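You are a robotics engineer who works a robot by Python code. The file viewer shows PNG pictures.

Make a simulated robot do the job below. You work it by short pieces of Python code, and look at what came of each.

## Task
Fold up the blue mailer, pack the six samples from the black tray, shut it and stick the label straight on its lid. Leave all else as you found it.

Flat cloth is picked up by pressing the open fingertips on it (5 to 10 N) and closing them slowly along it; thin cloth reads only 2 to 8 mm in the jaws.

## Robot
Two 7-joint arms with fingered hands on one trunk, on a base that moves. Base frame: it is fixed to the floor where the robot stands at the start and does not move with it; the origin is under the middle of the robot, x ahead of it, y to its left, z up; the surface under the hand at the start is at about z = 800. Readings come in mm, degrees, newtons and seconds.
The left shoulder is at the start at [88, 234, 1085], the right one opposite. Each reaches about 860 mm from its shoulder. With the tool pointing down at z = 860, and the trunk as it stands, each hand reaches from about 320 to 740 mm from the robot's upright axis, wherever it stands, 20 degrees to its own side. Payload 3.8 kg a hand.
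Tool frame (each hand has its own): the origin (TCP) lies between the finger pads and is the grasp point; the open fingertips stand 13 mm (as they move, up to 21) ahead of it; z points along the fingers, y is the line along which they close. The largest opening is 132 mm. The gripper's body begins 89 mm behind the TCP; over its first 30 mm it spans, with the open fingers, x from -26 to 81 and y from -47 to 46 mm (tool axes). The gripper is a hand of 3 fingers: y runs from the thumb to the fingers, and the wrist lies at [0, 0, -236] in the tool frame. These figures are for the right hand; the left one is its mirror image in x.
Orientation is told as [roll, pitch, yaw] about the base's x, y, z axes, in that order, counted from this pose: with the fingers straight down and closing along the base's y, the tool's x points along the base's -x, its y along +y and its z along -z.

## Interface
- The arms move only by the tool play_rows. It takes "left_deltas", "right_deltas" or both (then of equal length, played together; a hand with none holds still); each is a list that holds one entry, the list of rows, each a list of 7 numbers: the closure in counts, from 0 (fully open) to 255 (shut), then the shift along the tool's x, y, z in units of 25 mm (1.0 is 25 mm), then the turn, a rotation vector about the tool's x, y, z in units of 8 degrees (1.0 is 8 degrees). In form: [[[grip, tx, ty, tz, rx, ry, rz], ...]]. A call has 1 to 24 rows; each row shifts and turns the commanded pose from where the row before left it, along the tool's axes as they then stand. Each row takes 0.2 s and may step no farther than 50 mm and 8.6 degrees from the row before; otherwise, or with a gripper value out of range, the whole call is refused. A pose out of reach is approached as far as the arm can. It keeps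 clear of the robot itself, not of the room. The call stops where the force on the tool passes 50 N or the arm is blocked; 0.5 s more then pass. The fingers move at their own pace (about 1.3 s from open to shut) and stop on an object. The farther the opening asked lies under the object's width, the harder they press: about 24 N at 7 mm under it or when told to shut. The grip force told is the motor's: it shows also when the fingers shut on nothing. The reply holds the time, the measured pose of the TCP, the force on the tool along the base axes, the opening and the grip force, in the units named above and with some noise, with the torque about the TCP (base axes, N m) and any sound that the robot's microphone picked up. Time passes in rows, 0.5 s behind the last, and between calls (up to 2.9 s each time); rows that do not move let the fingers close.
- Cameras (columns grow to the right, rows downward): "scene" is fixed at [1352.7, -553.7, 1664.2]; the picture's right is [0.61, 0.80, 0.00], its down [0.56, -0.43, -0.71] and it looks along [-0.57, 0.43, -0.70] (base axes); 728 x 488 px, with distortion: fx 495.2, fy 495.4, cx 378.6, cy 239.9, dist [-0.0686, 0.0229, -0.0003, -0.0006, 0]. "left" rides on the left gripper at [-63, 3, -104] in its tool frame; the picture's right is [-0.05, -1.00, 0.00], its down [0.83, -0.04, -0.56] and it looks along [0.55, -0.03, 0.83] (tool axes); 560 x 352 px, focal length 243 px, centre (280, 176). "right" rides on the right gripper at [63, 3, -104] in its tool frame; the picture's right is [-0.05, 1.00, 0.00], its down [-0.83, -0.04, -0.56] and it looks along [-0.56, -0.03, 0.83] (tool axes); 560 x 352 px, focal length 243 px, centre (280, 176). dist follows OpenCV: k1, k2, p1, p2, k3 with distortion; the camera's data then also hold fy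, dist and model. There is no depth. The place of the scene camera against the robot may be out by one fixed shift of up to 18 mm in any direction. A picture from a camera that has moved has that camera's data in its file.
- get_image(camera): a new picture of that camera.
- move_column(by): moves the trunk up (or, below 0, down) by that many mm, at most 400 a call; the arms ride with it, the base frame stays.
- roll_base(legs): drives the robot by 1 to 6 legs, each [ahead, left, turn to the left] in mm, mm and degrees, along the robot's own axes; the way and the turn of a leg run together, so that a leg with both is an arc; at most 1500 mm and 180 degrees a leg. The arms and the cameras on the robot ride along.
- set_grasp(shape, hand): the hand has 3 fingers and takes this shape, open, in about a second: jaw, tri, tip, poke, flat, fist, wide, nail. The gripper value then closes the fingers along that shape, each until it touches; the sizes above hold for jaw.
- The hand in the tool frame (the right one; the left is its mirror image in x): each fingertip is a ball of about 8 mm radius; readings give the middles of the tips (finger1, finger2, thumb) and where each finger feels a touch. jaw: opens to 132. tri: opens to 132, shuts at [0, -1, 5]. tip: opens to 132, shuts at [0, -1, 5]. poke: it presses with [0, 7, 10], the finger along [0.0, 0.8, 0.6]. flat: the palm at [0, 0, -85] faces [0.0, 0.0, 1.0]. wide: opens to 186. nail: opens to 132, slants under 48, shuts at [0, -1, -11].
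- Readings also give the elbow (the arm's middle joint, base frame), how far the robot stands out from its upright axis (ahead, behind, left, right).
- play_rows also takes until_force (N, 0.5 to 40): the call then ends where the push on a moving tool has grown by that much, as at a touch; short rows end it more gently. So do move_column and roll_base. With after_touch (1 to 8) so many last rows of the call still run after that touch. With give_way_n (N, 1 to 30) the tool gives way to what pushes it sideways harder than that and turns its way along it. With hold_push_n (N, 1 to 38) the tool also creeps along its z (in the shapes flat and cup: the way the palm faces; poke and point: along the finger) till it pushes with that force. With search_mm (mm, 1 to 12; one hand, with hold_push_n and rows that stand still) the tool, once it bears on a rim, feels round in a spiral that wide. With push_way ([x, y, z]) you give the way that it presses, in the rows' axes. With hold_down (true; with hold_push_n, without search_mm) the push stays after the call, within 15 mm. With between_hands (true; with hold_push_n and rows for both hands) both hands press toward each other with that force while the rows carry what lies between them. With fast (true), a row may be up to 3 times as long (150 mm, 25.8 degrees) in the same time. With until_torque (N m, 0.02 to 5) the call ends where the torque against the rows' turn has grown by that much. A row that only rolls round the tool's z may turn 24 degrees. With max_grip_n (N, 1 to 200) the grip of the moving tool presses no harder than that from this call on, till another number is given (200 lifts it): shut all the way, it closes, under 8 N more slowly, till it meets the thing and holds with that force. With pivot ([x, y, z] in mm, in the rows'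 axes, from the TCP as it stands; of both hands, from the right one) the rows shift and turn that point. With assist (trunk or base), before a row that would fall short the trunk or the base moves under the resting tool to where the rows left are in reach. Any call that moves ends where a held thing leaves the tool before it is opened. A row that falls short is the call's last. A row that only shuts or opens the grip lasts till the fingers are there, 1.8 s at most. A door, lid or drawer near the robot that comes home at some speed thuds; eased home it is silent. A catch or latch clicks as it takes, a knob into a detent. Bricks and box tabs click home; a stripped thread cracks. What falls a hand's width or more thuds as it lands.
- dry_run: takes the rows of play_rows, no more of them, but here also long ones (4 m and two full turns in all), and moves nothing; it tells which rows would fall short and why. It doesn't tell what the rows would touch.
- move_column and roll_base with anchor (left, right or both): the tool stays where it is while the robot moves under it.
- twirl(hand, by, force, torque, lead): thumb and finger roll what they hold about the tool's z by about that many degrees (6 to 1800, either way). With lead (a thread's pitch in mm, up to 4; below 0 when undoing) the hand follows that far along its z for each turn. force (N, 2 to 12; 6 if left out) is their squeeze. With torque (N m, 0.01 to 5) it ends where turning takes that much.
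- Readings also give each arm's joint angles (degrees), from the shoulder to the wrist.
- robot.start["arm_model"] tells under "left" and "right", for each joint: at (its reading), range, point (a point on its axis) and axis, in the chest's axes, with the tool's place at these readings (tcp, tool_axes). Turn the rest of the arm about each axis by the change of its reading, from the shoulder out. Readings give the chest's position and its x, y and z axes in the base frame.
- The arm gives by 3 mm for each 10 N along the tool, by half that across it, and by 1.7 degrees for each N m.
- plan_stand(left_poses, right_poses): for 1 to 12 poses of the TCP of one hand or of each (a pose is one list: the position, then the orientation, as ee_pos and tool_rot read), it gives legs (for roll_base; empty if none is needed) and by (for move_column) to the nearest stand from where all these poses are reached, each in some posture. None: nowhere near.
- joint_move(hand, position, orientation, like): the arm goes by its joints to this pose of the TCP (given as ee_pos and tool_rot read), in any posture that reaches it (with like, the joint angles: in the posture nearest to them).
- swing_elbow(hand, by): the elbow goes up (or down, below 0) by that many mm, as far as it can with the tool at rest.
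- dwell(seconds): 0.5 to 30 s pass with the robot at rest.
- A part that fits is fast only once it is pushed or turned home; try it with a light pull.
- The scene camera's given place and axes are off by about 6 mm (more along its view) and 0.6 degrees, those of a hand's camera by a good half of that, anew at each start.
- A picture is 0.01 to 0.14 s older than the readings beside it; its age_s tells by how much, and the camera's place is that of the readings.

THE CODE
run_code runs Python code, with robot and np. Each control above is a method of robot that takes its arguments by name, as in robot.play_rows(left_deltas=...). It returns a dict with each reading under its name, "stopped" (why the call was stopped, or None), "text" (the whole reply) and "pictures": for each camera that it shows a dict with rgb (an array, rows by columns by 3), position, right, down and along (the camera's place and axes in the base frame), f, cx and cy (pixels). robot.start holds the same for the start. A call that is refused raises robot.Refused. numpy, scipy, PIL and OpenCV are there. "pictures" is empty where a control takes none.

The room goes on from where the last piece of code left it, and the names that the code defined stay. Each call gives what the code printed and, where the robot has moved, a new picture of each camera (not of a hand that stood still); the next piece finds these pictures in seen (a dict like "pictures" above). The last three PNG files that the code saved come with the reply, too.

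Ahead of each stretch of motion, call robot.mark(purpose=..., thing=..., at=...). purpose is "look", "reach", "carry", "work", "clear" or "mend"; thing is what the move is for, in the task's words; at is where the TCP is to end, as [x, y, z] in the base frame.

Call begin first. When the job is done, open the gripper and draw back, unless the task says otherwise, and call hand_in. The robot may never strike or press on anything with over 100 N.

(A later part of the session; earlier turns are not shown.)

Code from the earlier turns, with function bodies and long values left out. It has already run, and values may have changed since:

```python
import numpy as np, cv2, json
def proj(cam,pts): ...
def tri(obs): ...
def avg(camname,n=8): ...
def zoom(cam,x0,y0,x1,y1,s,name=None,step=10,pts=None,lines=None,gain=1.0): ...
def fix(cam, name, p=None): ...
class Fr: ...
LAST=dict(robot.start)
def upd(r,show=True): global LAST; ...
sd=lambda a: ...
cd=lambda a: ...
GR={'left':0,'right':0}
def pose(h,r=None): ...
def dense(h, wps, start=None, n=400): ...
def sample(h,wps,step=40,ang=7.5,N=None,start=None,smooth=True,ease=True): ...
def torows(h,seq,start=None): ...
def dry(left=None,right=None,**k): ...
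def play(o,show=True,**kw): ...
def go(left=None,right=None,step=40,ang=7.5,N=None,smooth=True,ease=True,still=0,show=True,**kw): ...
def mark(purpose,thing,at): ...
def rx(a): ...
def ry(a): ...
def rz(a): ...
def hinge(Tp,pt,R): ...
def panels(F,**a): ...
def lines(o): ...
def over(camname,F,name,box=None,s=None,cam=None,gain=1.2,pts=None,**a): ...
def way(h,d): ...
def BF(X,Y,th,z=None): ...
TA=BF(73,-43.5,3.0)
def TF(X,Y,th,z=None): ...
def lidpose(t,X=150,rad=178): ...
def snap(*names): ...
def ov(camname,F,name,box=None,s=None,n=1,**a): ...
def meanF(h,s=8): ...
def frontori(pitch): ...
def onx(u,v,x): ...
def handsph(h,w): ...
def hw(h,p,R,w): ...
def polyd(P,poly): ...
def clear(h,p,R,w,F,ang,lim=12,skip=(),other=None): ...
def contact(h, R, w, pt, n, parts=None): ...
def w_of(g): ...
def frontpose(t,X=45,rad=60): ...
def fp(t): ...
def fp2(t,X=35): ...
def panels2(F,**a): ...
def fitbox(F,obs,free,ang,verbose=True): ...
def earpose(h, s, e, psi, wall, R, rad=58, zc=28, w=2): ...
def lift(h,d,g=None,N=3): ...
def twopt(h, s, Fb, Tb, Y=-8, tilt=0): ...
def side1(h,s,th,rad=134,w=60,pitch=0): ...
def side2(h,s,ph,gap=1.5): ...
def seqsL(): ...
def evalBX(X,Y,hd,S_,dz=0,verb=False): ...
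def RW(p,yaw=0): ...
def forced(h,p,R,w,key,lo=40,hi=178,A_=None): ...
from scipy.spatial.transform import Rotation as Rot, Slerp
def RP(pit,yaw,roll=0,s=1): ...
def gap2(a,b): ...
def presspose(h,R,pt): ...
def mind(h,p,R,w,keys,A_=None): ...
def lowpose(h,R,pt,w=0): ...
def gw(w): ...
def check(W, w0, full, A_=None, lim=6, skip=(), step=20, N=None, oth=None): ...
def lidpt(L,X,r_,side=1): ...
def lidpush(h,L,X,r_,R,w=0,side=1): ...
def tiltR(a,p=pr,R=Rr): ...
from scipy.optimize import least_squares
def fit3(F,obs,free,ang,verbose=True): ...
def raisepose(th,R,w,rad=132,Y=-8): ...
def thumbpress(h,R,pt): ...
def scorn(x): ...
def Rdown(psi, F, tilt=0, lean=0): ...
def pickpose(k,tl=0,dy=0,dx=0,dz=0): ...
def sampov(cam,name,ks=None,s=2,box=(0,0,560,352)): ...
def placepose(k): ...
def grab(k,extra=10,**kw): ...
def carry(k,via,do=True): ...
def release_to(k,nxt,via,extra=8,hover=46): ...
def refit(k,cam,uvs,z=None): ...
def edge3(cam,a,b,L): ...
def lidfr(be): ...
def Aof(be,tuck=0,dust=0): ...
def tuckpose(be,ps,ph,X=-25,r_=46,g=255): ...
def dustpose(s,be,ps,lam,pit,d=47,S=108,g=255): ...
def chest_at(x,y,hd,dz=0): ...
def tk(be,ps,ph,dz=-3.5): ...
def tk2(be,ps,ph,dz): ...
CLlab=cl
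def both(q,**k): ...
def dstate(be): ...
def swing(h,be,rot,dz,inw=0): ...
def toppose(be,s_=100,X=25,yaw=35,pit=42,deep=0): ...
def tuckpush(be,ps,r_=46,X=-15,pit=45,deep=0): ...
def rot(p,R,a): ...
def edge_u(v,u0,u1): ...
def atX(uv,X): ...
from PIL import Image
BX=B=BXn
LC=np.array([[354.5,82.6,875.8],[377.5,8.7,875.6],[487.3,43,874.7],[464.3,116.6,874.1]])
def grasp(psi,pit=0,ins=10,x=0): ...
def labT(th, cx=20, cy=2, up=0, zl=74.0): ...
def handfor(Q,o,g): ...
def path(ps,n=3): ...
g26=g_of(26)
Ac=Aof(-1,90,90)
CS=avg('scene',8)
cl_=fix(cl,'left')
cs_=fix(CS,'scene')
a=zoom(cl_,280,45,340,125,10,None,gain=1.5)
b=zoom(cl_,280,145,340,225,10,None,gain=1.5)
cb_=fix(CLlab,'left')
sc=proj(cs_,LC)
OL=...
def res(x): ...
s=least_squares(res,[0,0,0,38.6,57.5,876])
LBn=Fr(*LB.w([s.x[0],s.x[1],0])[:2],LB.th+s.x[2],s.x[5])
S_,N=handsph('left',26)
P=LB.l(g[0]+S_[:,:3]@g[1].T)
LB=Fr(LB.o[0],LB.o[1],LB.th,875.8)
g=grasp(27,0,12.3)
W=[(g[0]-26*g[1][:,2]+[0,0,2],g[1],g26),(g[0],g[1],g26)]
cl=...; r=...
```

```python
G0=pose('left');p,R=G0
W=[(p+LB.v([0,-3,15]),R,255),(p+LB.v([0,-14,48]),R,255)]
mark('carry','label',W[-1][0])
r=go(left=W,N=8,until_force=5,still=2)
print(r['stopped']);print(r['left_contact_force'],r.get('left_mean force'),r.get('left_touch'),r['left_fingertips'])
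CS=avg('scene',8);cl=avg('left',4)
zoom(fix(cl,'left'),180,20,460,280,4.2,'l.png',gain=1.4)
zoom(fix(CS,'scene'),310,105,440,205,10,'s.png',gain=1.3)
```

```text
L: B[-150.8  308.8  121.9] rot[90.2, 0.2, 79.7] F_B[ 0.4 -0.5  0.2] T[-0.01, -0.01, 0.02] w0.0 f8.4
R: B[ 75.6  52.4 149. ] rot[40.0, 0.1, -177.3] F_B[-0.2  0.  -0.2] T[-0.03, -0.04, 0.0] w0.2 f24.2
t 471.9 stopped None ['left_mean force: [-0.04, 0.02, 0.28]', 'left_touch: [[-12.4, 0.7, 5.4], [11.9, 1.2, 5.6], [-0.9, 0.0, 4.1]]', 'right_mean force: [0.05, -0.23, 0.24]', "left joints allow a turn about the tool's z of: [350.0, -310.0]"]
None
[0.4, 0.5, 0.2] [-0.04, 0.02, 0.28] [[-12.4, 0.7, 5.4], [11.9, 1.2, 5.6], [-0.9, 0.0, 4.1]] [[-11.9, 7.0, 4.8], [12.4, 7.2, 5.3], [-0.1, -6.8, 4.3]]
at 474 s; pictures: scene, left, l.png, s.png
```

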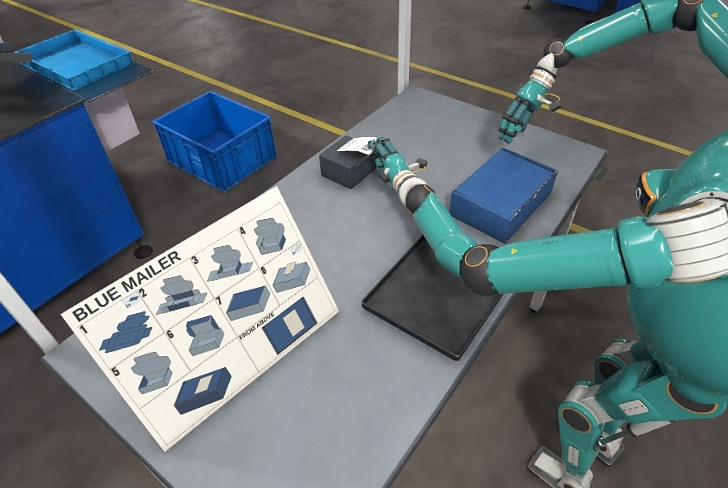

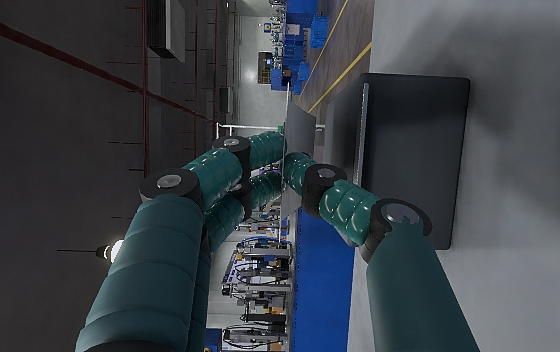

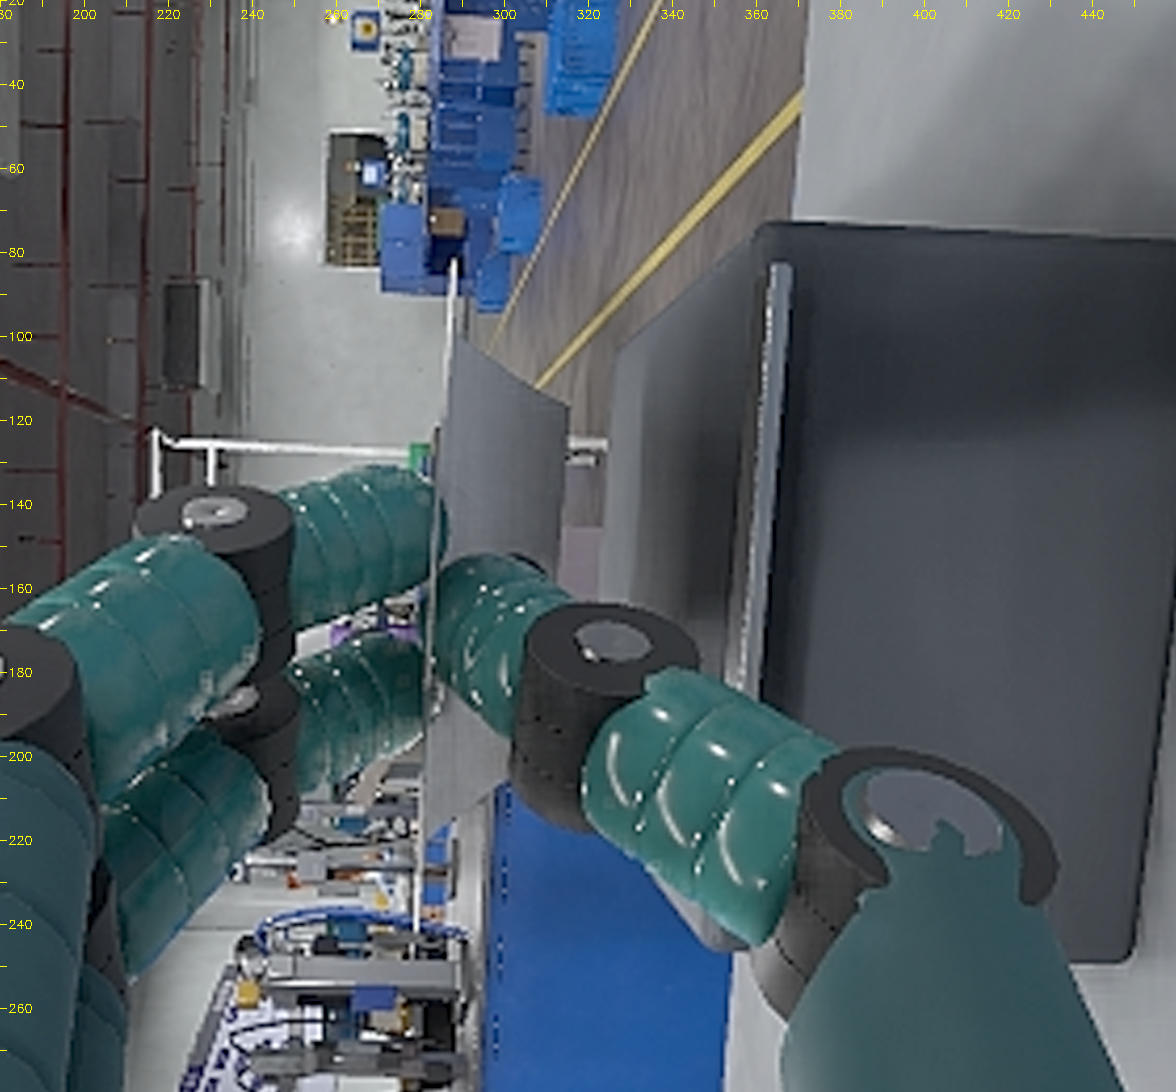

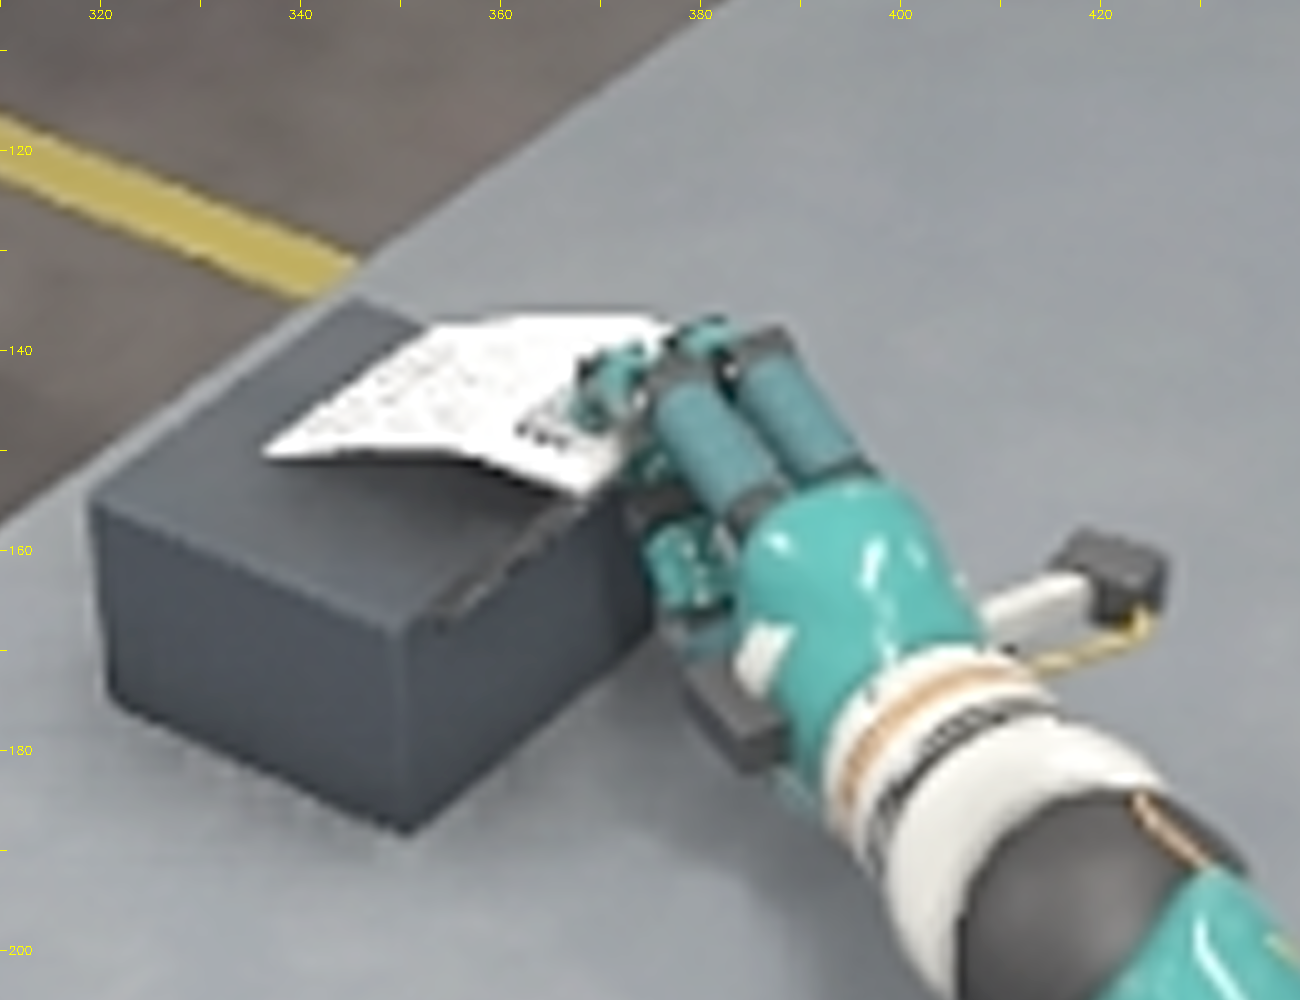

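```python
cl_=fix(cl,'left');cs_=fix(CS,'scene')
# label in the hand: frame of strip 1 (origin: middle of the held edge) from the grasp
Rg=G0[1].T@LB.R; og=G0[1].T@(LB.w([0,-57.7,0.5])-G0[0]);SEG=115.4/3;HW=37.4
def labpts(p,R,x):
    Q=R@Rg@rz(x[2])@rx(-x[3])@ry(x[6]);o=p+R@og+R@Rg@np.array([x[0],x[1],x[7]]);out=[];a=0
    for k in range(4):
        out.append([o-HW*Q[:,0],o+HW*Q[:,0]])
        if k<3:
            if k: Q=Q@rx(-x[3+k])
            o=o+SEG*Q[:,1]
    return np.array(out)
def lablines(P): return [np.vstack([P[:,0],P[::-1,1],P[:1,0]]),P[1],P[2]]
p,R=pose('left')
OL=[(cs_,3,0,(336,150.7)),(cs_,3,1,(353.2,137.5)),(cs_,0,0,(368,154.4)),(cs_,1,0,(357,150.3)),(cs_,1,1,(374.3,136.4)),
    (cl_,3,1,(315.5,117)),(cl_,1,1,(291,100.5)),(cl_,0,1,(288,81)),(cl_,0,0,(279,242))]
def res(x):
    P=labpts(p,R,x);o=[]
    for c,k,j,uv in OL:
        d=np.linalg.norm(P[k,j]-c['position']);sig=np.hypot(0.6,1.2*c['f']/d);o.append((proj(c,P[k,j])[0]-uv)/sig)
    return np.concatenate(o+[[x[0]/3,x[1]/3,x[2]/3,x[6]/2,x[7]/1]])
s=least_squares(res,[0,0,0,0,17,8,0,0]);print(s.x,s.fun);XL=s.x
P=labpts(p,R,XL)
zoom(cl_,180,20,460,280,4.2,'l.png',gain=1.4,lines=lablines(P))
zoom(cs_,310,105,440,205,10,'s.png',gain=1.3,lines=lablines(P))
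print(LB.l(P.mean(1))-LB.l(p))
```

```text
[-0.3  3.1  0.6  4.7  9.1 14.7 -0.3  0.9] [ 0.3 -0.7 -0.  -0.4  1.  -0.4 -0.2 -0.  -0.7  0.6  0.5  0.1 -0.2 -0.6  0.3  0.1  0.9  0.7 -0.1  1.   0.2 -0.1  0.9]
[[  2.7  -5.8   1.4]
 [  2.4  32.5  -1.7]
 [  2.1  69.9 -10.9]
 [  1.9 103.7 -29.2]]
at 474 s; pictures: l.png, s.png
```

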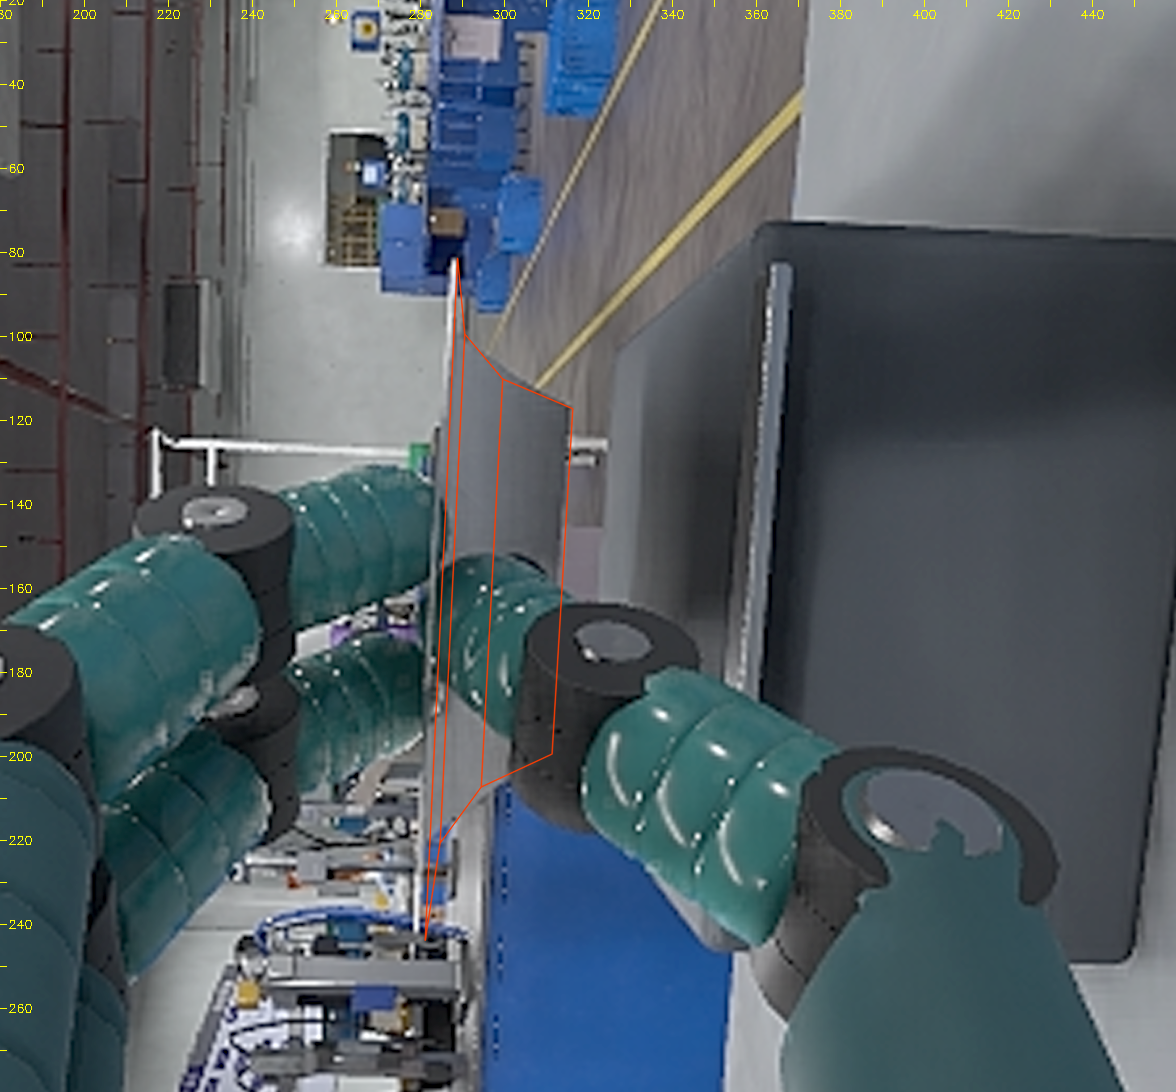

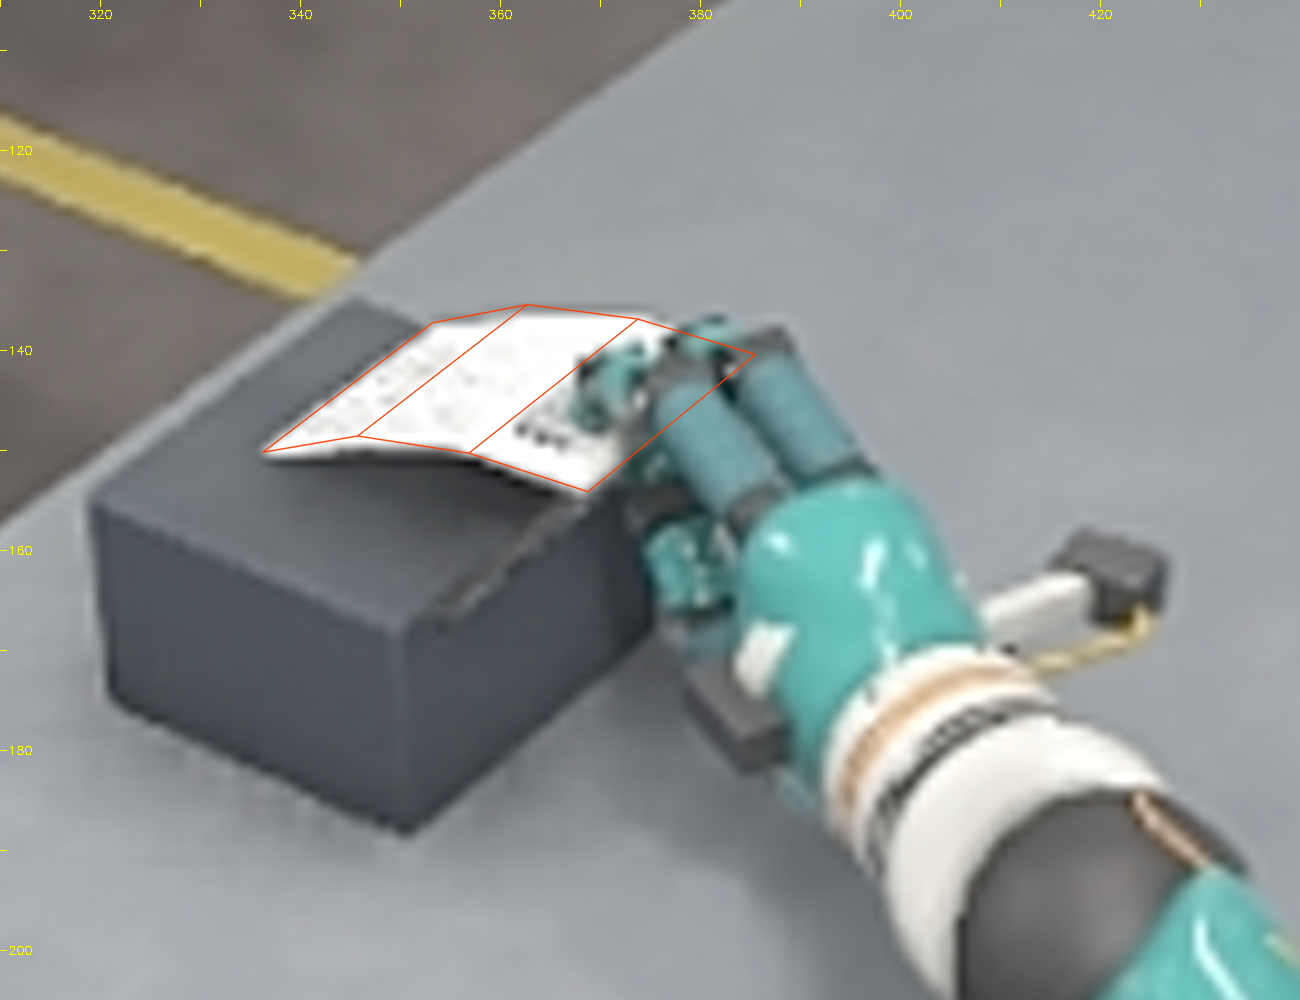

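```python
XL=np.array([-0.3,2.5,0.4,3.5,16,5,0,0.7])
def Rh(a1,yaw=0): return BX.R@rz(yaw)@rx(-a1)@rz(-XL[2])@Rg.T
def hover(a1,far,x=None,yaw=0):
    x=XL if x is None else x;R=Rh(a1,yaw);P=labpts(np.zeros(3),R,x);return BX.w(far)-P[3].mean(0),R,255
h1=hover(12,[20,59,74.3+15]);print(BX.l(h1[0]))
p,R=pose('left');sl=Slerp([0,1],Rot.from_matrix([R,h1[1]]))
WL=[(BX.w([-118,215,158]),sl(0.2).as_matrix(),255),(BX.w([-35,50,175]),sl(0.75).as_matrix(),255),(h1[0]+BX.v([-6,6,14]),h1[1],255),h1]
check({'left':WL},{'left':0},{'left':132},Ac,lim=25,step=30)
pr,Rr=pose('right');Cr,rr,Nr=hw('right',pr,Rr,0)
for q,Q,_ in sample('left',WL,30):
    P=labpts(q,Q,XL);L=BX.l(P.reshape(-1,3));D=np.concatenate([np.linspace(P[k,j],P[k+1,j],5) for k in range(3) for j in (0,1)])
    print(L[6].round(),L[7].round(),'gap to right hand',round((np.linalg.norm(D[:,None]-Cr[None],axis=2)-rr).min()))
dry(left=WL,step=30)
```

```text
[ 17.3 -35.7 140. ]
0 [([-147.0, 297.0, 128.0], 0)] [] 
1 [([-139.0, 272.0, 139.0], 0)] [] 
2 [([-130.0, 246.0, 150.0], 0)] [] 
3 [([-120.0, 220.0, 157.0], 0)] [] 
4 [([-109.0, 195.0, 161.0], 0)] [] 
5 [([-97.0, 169.0, 165.0], 0)] [] 
6 [([-85.0, 143.0, 169.0], 0)] [] 
7 [([-71.0, 117.0, 172.0], 0)] [] 
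8 [([-57.0, 91.0, 174.0], 0)] [] 
9 [([-43.0, 65.0, 175.0], 0)] [] 
10 [([-30.0, 40.0, 175.0], 0)] [] 
11 [([-15.0, 12.0, 171.0], 0)] [] 
12 [([-0.0, -13.0, 163.0], 0)] [] 
13 [([13.0, -31.0, 152.0], 0)] [] 
14 [([17.0, -36.0, 140.0], 0)] [('l', ['front:th4:22', 'lid:th4:24', 'tuck:th4:24'])] 
[-189.  398.   97.] [-115.  403.   97.] gap to right hand 280
[-180.  372.  108.] [-106.  377.  108.] gap to right hand 254
[-171.  346.  117.] [-96. 351. 117.] gap to right hand 228
[-161.  320.  123.] [-86. 324. 123.] gap to right hand 202
[-149.  294.  126.] [-75. 298. 126.] gap to right hand 176
[-137.  268.  128.] [-62. 271. 128.] gap to right hand 150
[-123.  241.  130.] [-49. 244. 129.] gap to right hand 125
[-109.  215.  131.] [-34. 217. 130.] gap to right hand 100
[-95. 188. 131.] [-20. 191. 131.] gap to right hand 79
[-80. 162. 130.] [ -6. 164. 130.] gap to right hand 61
[-66. 136. 128.] [  9. 138. 128.] gap to right hand 45
[-51. 108. 123.] [ 24. 109. 123.] gap to right hand 31
[-35.  82. 114.] [ 39.  82. 114.] gap to right hand 18
[-22.  64. 101.] [ 53.  64. 101.] gap to right hand 19
[-17.  59.  89.] [57. 59. 89.] gap to right hand 31
15 rows: every row is in reach
left fingertips at the last pose, as now bent (base frame): [[780.0, 331.0, 949.0], [775.0, 308.0, 947.0], [781.0, 320.0, 935.0]]
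at 476 s; pictures: scene
```

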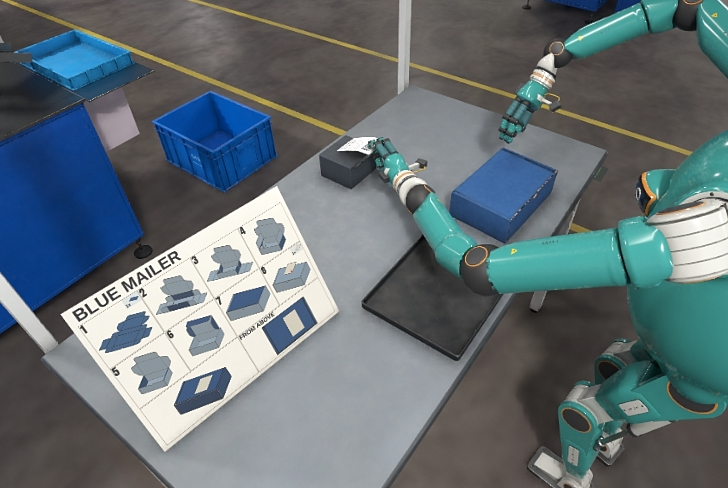

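```python
h1=hover(12,[20,59,74.3+17])
WL=[(BX.w([-120,215,156]),sl(0.2).as_matrix(),255),(BX.w([-52,45,168]),sl(0.75).as_matrix(),255),(h1[0]+BX.v([-14,6,12]),h1[1],255),h1]
mark('carry','label',h1[0])
r=go(left=WL,step=26,still=2)
CS=avg('scene',8);cl=avg('left',4);cr=avg('right',6)
p,R=pose('left');P=labpts(p,R,XL);print(BX.l(P.reshape(-1,3)));print(r['left_joint angles'],BX.l(r['left_elbow']))
rim=[BX.w(np.array([[-127.3,-82.2,73.5],[127.3,-82.2,73.5],[127.3,82.2,73.5],[-127.3,82.2,73.5],[-127.3,-82.2,73.5]]))]
def lns(P):
    o=[]
    for l in lablines(P)+rim:
        for a,b in zip(l[:-1],l[1:]): o.append(np.linspace(a,b,6))
    return o
def show3(P):
    zoom(fix(cl,'left'),180,20,460,280,4.2,'l.png',gain=1.4,lines=lns(P))
    zoom(fix(CS,'scene'),440,120,590,250,8,'s.png',gain=1.3,lines=lns(P))
    zoom(fix(cr,'right'),100,0,460,260,3.6,'r.png',gain=1.3,lines=lns(P))
show3(P)
```

```text
L: B[ 16.2 -34.8 141.7] rot[79.5, -5.0, 76.3] F_B[ 0.2 -0.3  0.6] T[0.0, -0.02, -0.01] w0.0 f8.5
R: B[ 75.7  52.4 149.3] rot[39.9, 0.0, -177.2] F_B[ 0.5 -0.7  0.1] T[0.01, 0.01, 0.03] w0.2 f23.4
t 480.8 stopped None ['left_mean force: [-0.01, -0.11, -0.03]', 'left_touch: [[-12.2, 1.5, 4.8], [12.3, 1.1, 3.1], [0.0, 0.3, 3.8]]', 'right_mean force: [0.16, -0.07, -0.22]', "left joints allow a turn about the tool's z of: [360.0, -150.0]"]
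[[-18.5 -41.1 144.3]
 [ 56.3 -40.8 144. ]
 [-18.7  -4.  134.1]
 [ 56.1  -3.7 133.8]
 [-18.9  28.9 114.1]
 [ 55.9  29.1 113.8]
 [-19.1  59.8  91.3]
 [ 55.7  60.1  91. ]]
[55.6, 32.1, -72.1, 126.9, -28.4, -79.9, 82.7] [-384.4 -186.   152.2]
at 483 s; pictures: scene, left, l.png, s.png, r.png
```

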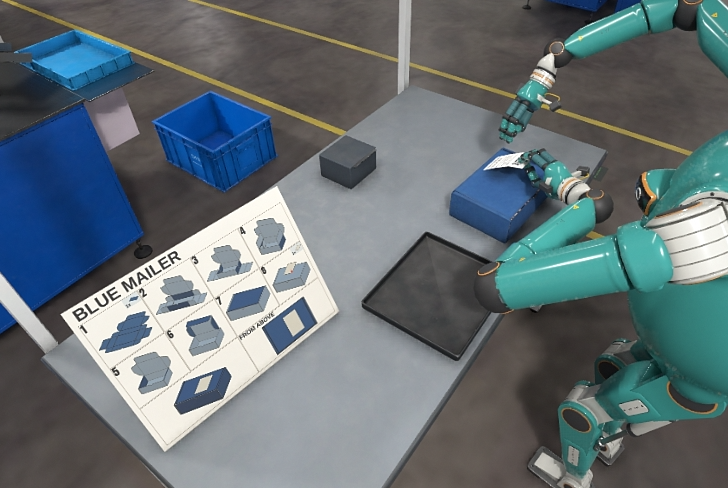

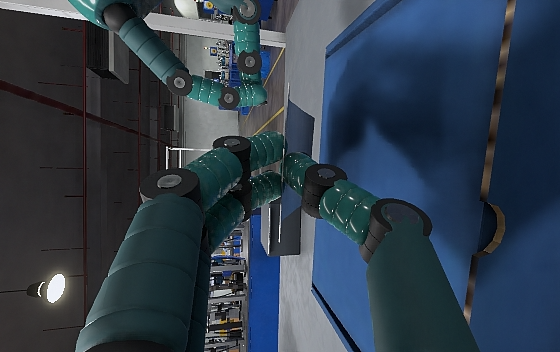

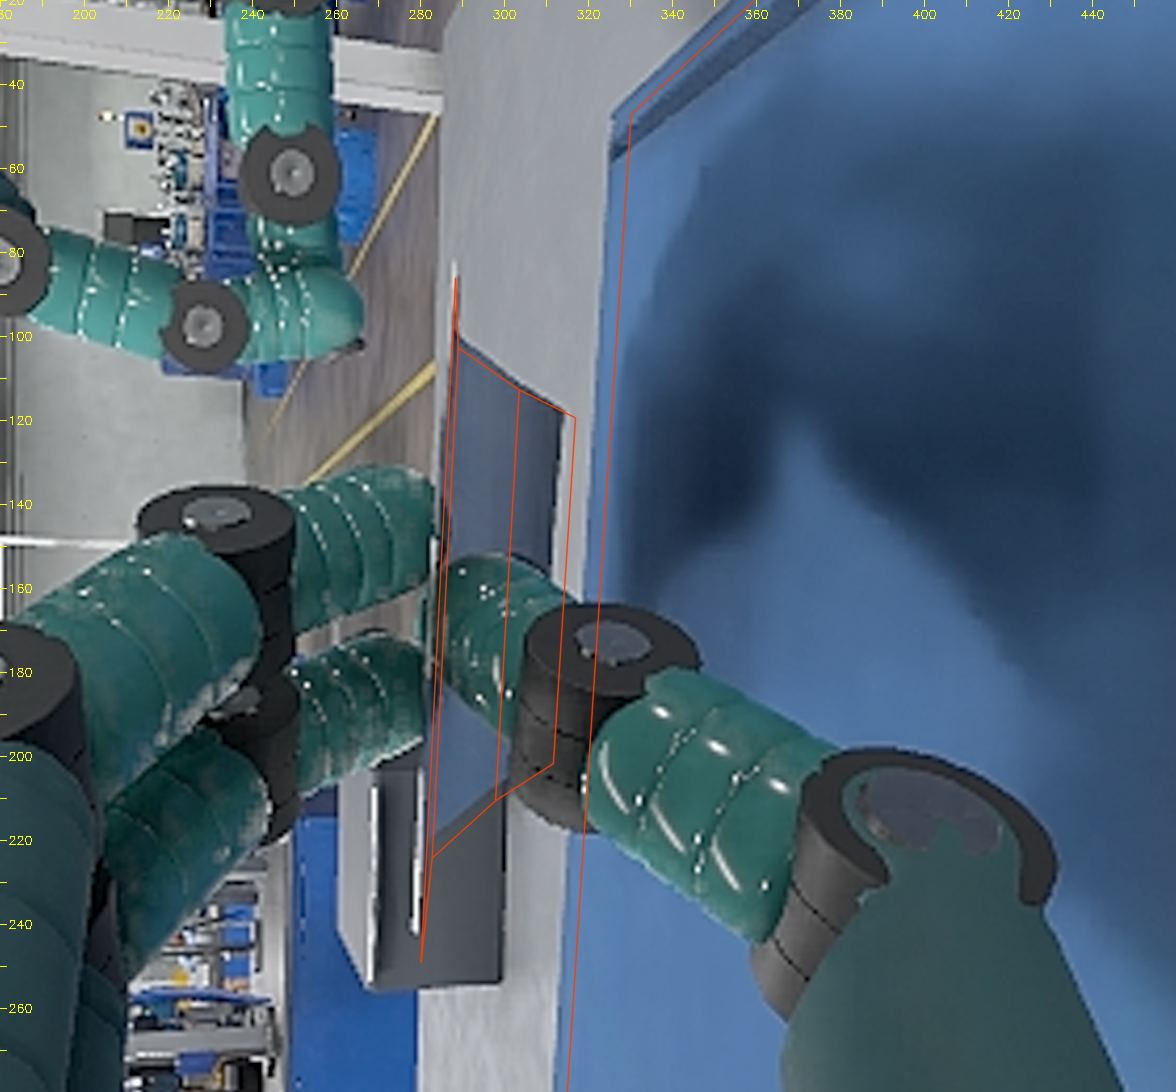

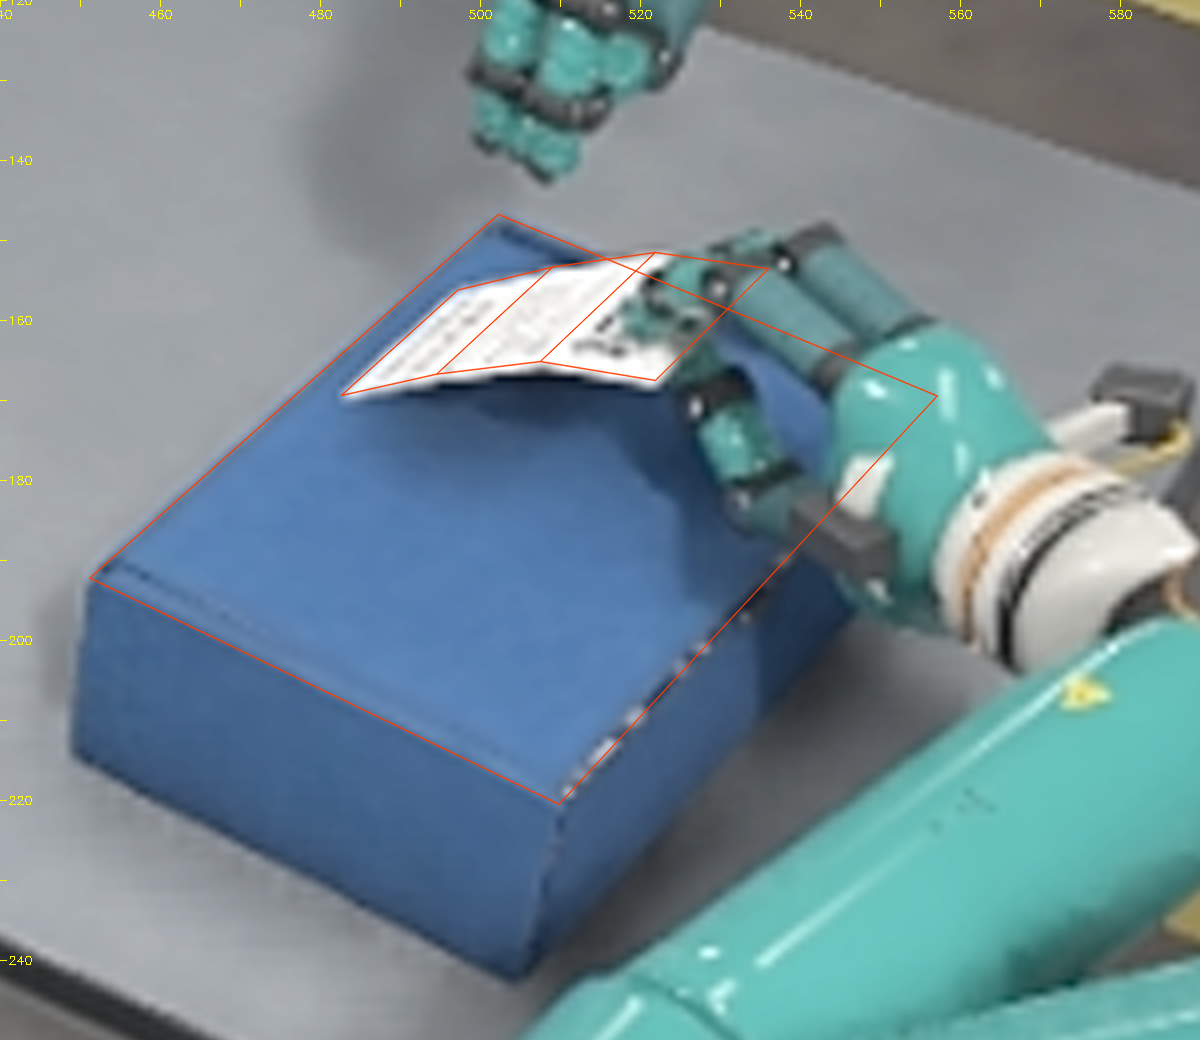

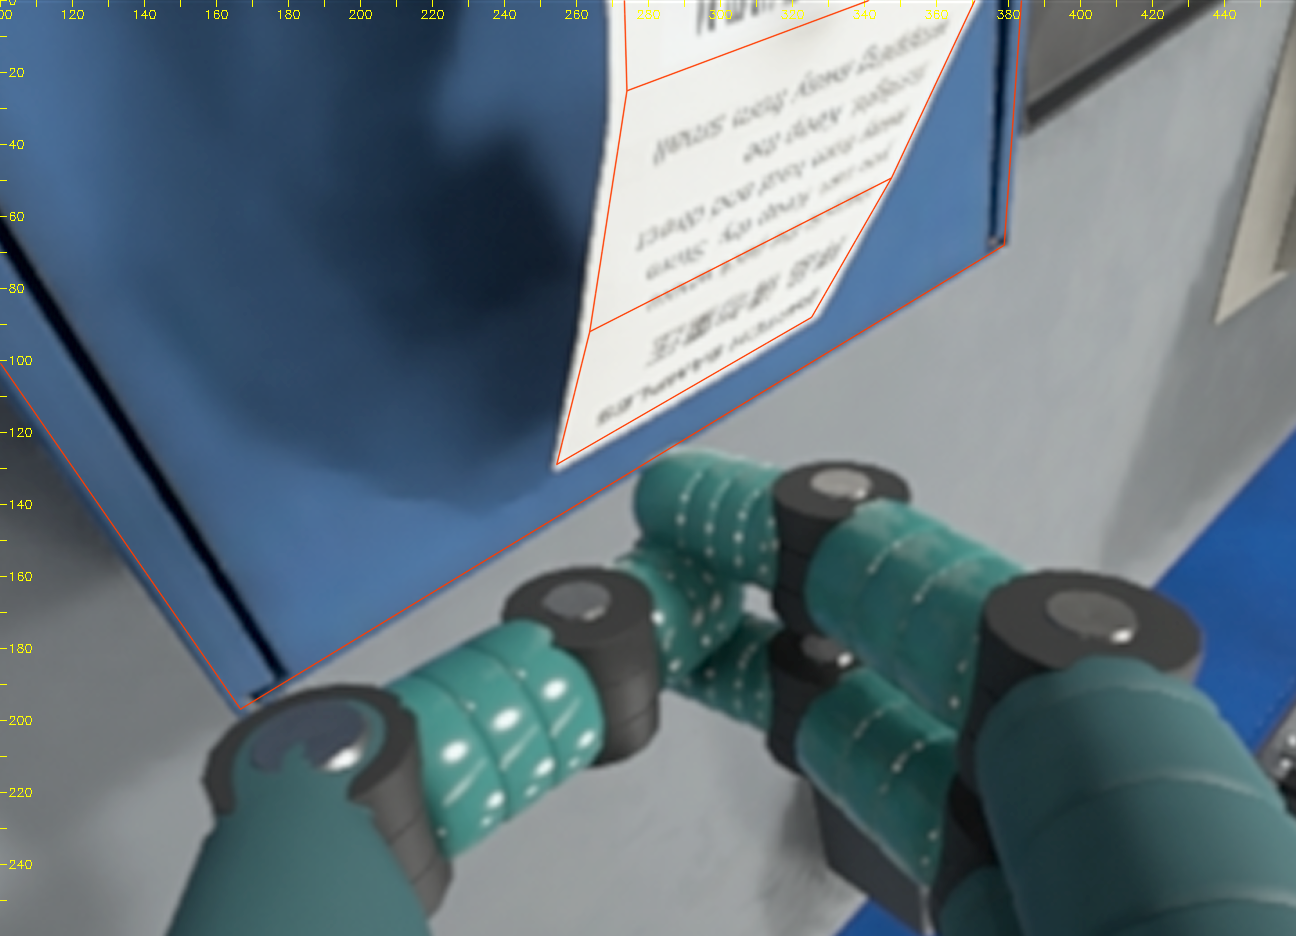

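```python
def byhinge(a1,H1,yaw=0):
    R=Rh(a1,yaw);P=labpts(np.zeros(3),R,XL);return BX.w(H1)-P[1].mean(0),R,255
F_=np.array([20.3,60.8,75.5])
def about(a1,phi,L=76.7): return byhinge(a1,F_+[0,-L*cd(phi),L*sd(phi)])
WL=[about(12,33),about(19,23),about(27.5,12.5)]
for w in WL: print(BX.l(w[0]),clear('left',w[0],w[1],0,BX,Aof(-1,90,90),14),clear('left',w[0],w[1],8,BX,Aof(-1,90,90),14))
Rp=toppose(0,38,20,5,50)[1]
def rpress(X,Y,z): return BX.w([X,Y,z]),Rp,255
WR=[rpress(58,48,138),rpress(32,43,120),rpress(21,41,108)]
check({'left':WL,'right':WR},{'left':0,'right':0},{'left':132,'right':132},Aof(-1,90,90),lim=8,N=9)
print(gap2(('left',WL[-1][0],WL[-1][1],8),('right',*rpress(21,41,86)[:2],0)),gap2(('left',WL[-1][0],WL[-1][1],8),('right',*rpress(21,3,86)[:2],0)))
dry(left=WL,right=WR,N=10)
```

```text
[ 17.6 -34.5 125. ] ['front:th4:8', 'lid:th4:9', 'tuck:th4:9'] ['front:th4:5', 'lid:th4:7', 'tuck:th4:7']
[ 17.6 -39.6 116.9] ['front:th4:5', 'lid:th4:10', 'tuck:th4:10'] ['front:th4:4', 'lid:th4:8', 'tuck:th4:8']
[ 17.6 -41.9 107.9] ['front:th4:6', 'lid:th3:9', 'tuck:th3:9'] ['front:th3:5', 'lid:th3:6', 'tuck:th3:6']
0 [([17.0, -35.0, 138.0], 0), ([72.0, 52.0, 147.0], 0)] [] 
1 [([17.0, -35.0, 130.0], 0), ([65.0, 50.0, 143.0], 0)] [] 
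2 [([18.0, -35.0, 124.0], 0), ([58.0, 48.0, 138.0], 0)] [('l', ['front:th4:7'])] 
3 [([18.0, -36.0, 121.0], 0), ([50.0, 46.0, 133.0], 0)] [('l', ['front:th4:6'])] 
4 [([18.0, -39.0, 118.0], 0), ([43.0, 45.0, 128.0], 0)] [('l', ['front:th4:5'])] 
5 [([18.0, -40.0, 115.0], 0), ([36.0, 44.0, 123.0], 0)] [('l', ['front:th4:5'])] 
6 [([18.0, -41.0, 112.0], 0), ([29.0, 43.0, 118.0], 0)] [('l', ['front:th4:6'])] 
7 [([18.0, -42.0, 109.0], 0), ([24.0, 41.0, 111.0], 0)] [('l', ['front:th4:6'])] 
8 [([18.0, -42.0, 108.0], 0), ([21.0, 41.0, 108.0], 0)] [('l', ['front:th4:6'])] 
(np.float64(38.96002597612001), 'f2nail', 'f12') (np.float64(1.0451707198079419), 'f2nail', 'f12')
10 rows: every row is in reach
left fingertips at the last pose, as now bent (base frame): [[785.0, 333.0, 916.0], [781.0, 311.0, 911.0], [790.0, 323.0, 903.0]]
right fingertips at the last pose, as now bent (base frame): [[722.0, 304.0, 907.0], [698.0, 301.0, 907.0], [710.0, 305.0, 909.0]]
at 486 s; pictures: scene
```

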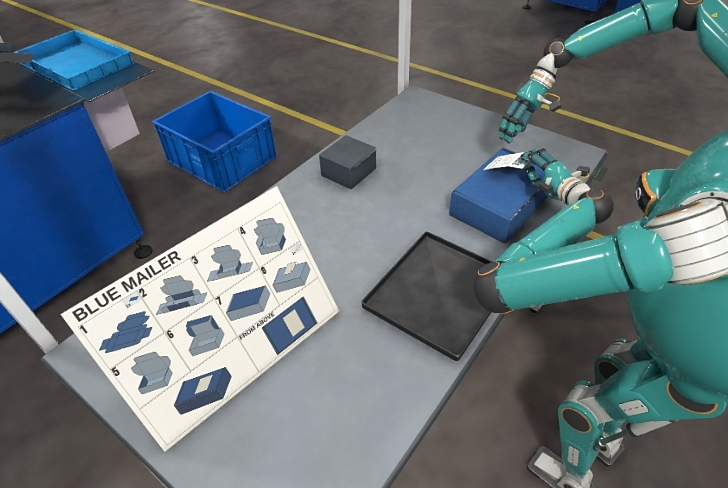

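```python
WL=[about(13,33.3),about(21.5,23.5),about(29,13)]
for w in WL: print(BX.l(w[0]),clear('left',w[0],w[1],0,BX,Aof(-1,90,90),14))
mark('carry','label',WL[-1][0])
r=go(left=WL,right=WR,N=10,until_force=4,still=1)
CS=avg('scene',8);cl=avg('left',4);cr=avg('right',6)
XF=XL.copy();XF[4]=-19.5;XF[5]=0
p,R=pose('left');P=labpts(p,R,XF);print(BX.l(P.reshape(-1,3)))
show3(P)
```

```text
[ 17.6 -34.2 125.9] ['front:th4:9', 'lid:th4:11', 'tuck:th4:11']
[ 17.6 -38.8 118.9] ['front:th4:9', 'lid:th4:13', 'tuck:th4:13']
[ 17.6 -41.3 109.2] ['front:th4:8', 'lid:th3:11', 'tuck:th3:11']
L: B[ 18.3 -41.  108.9] rot[64.1, -12.9, 78.4] F_B[-0.2 -0.2  0. ] T[-0.01, 0.0, 0.0] w0.0 f8.1
R: B[ 20.6  40.3 108.6] rot[40.1, -0.2, -172.2] F_B[-0.6 -0.1  0.4] T[-0.01, 0.0, 0.0] w0.2 f24.3
t 489.3 stopped None ['left_touch: [[-12.2, 1.4, 5.5], [11.3, 1.8, 4.1], [0.1, 0.0, 4.0]]', "left joints allow a turn about the tool's z of: [360.0, -130.0]", "right joints allow a turn about the tool's z of: [100.0, -300.0]"]
[[-16.5 -46.  112.9]
 [ 58.3 -46.1 113.3]
 [-16.3 -13.5  92.2]
 [ 58.5 -13.7  92.6]
 [-16.2  23.9  83.6]
 [ 58.6  23.8  84. ]
 [-16.1  61.4  74.9]
 [ 58.7  61.3  75.3]]
at 492 s; pictures: scene, right, left, l.png, s.png, r.png
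```

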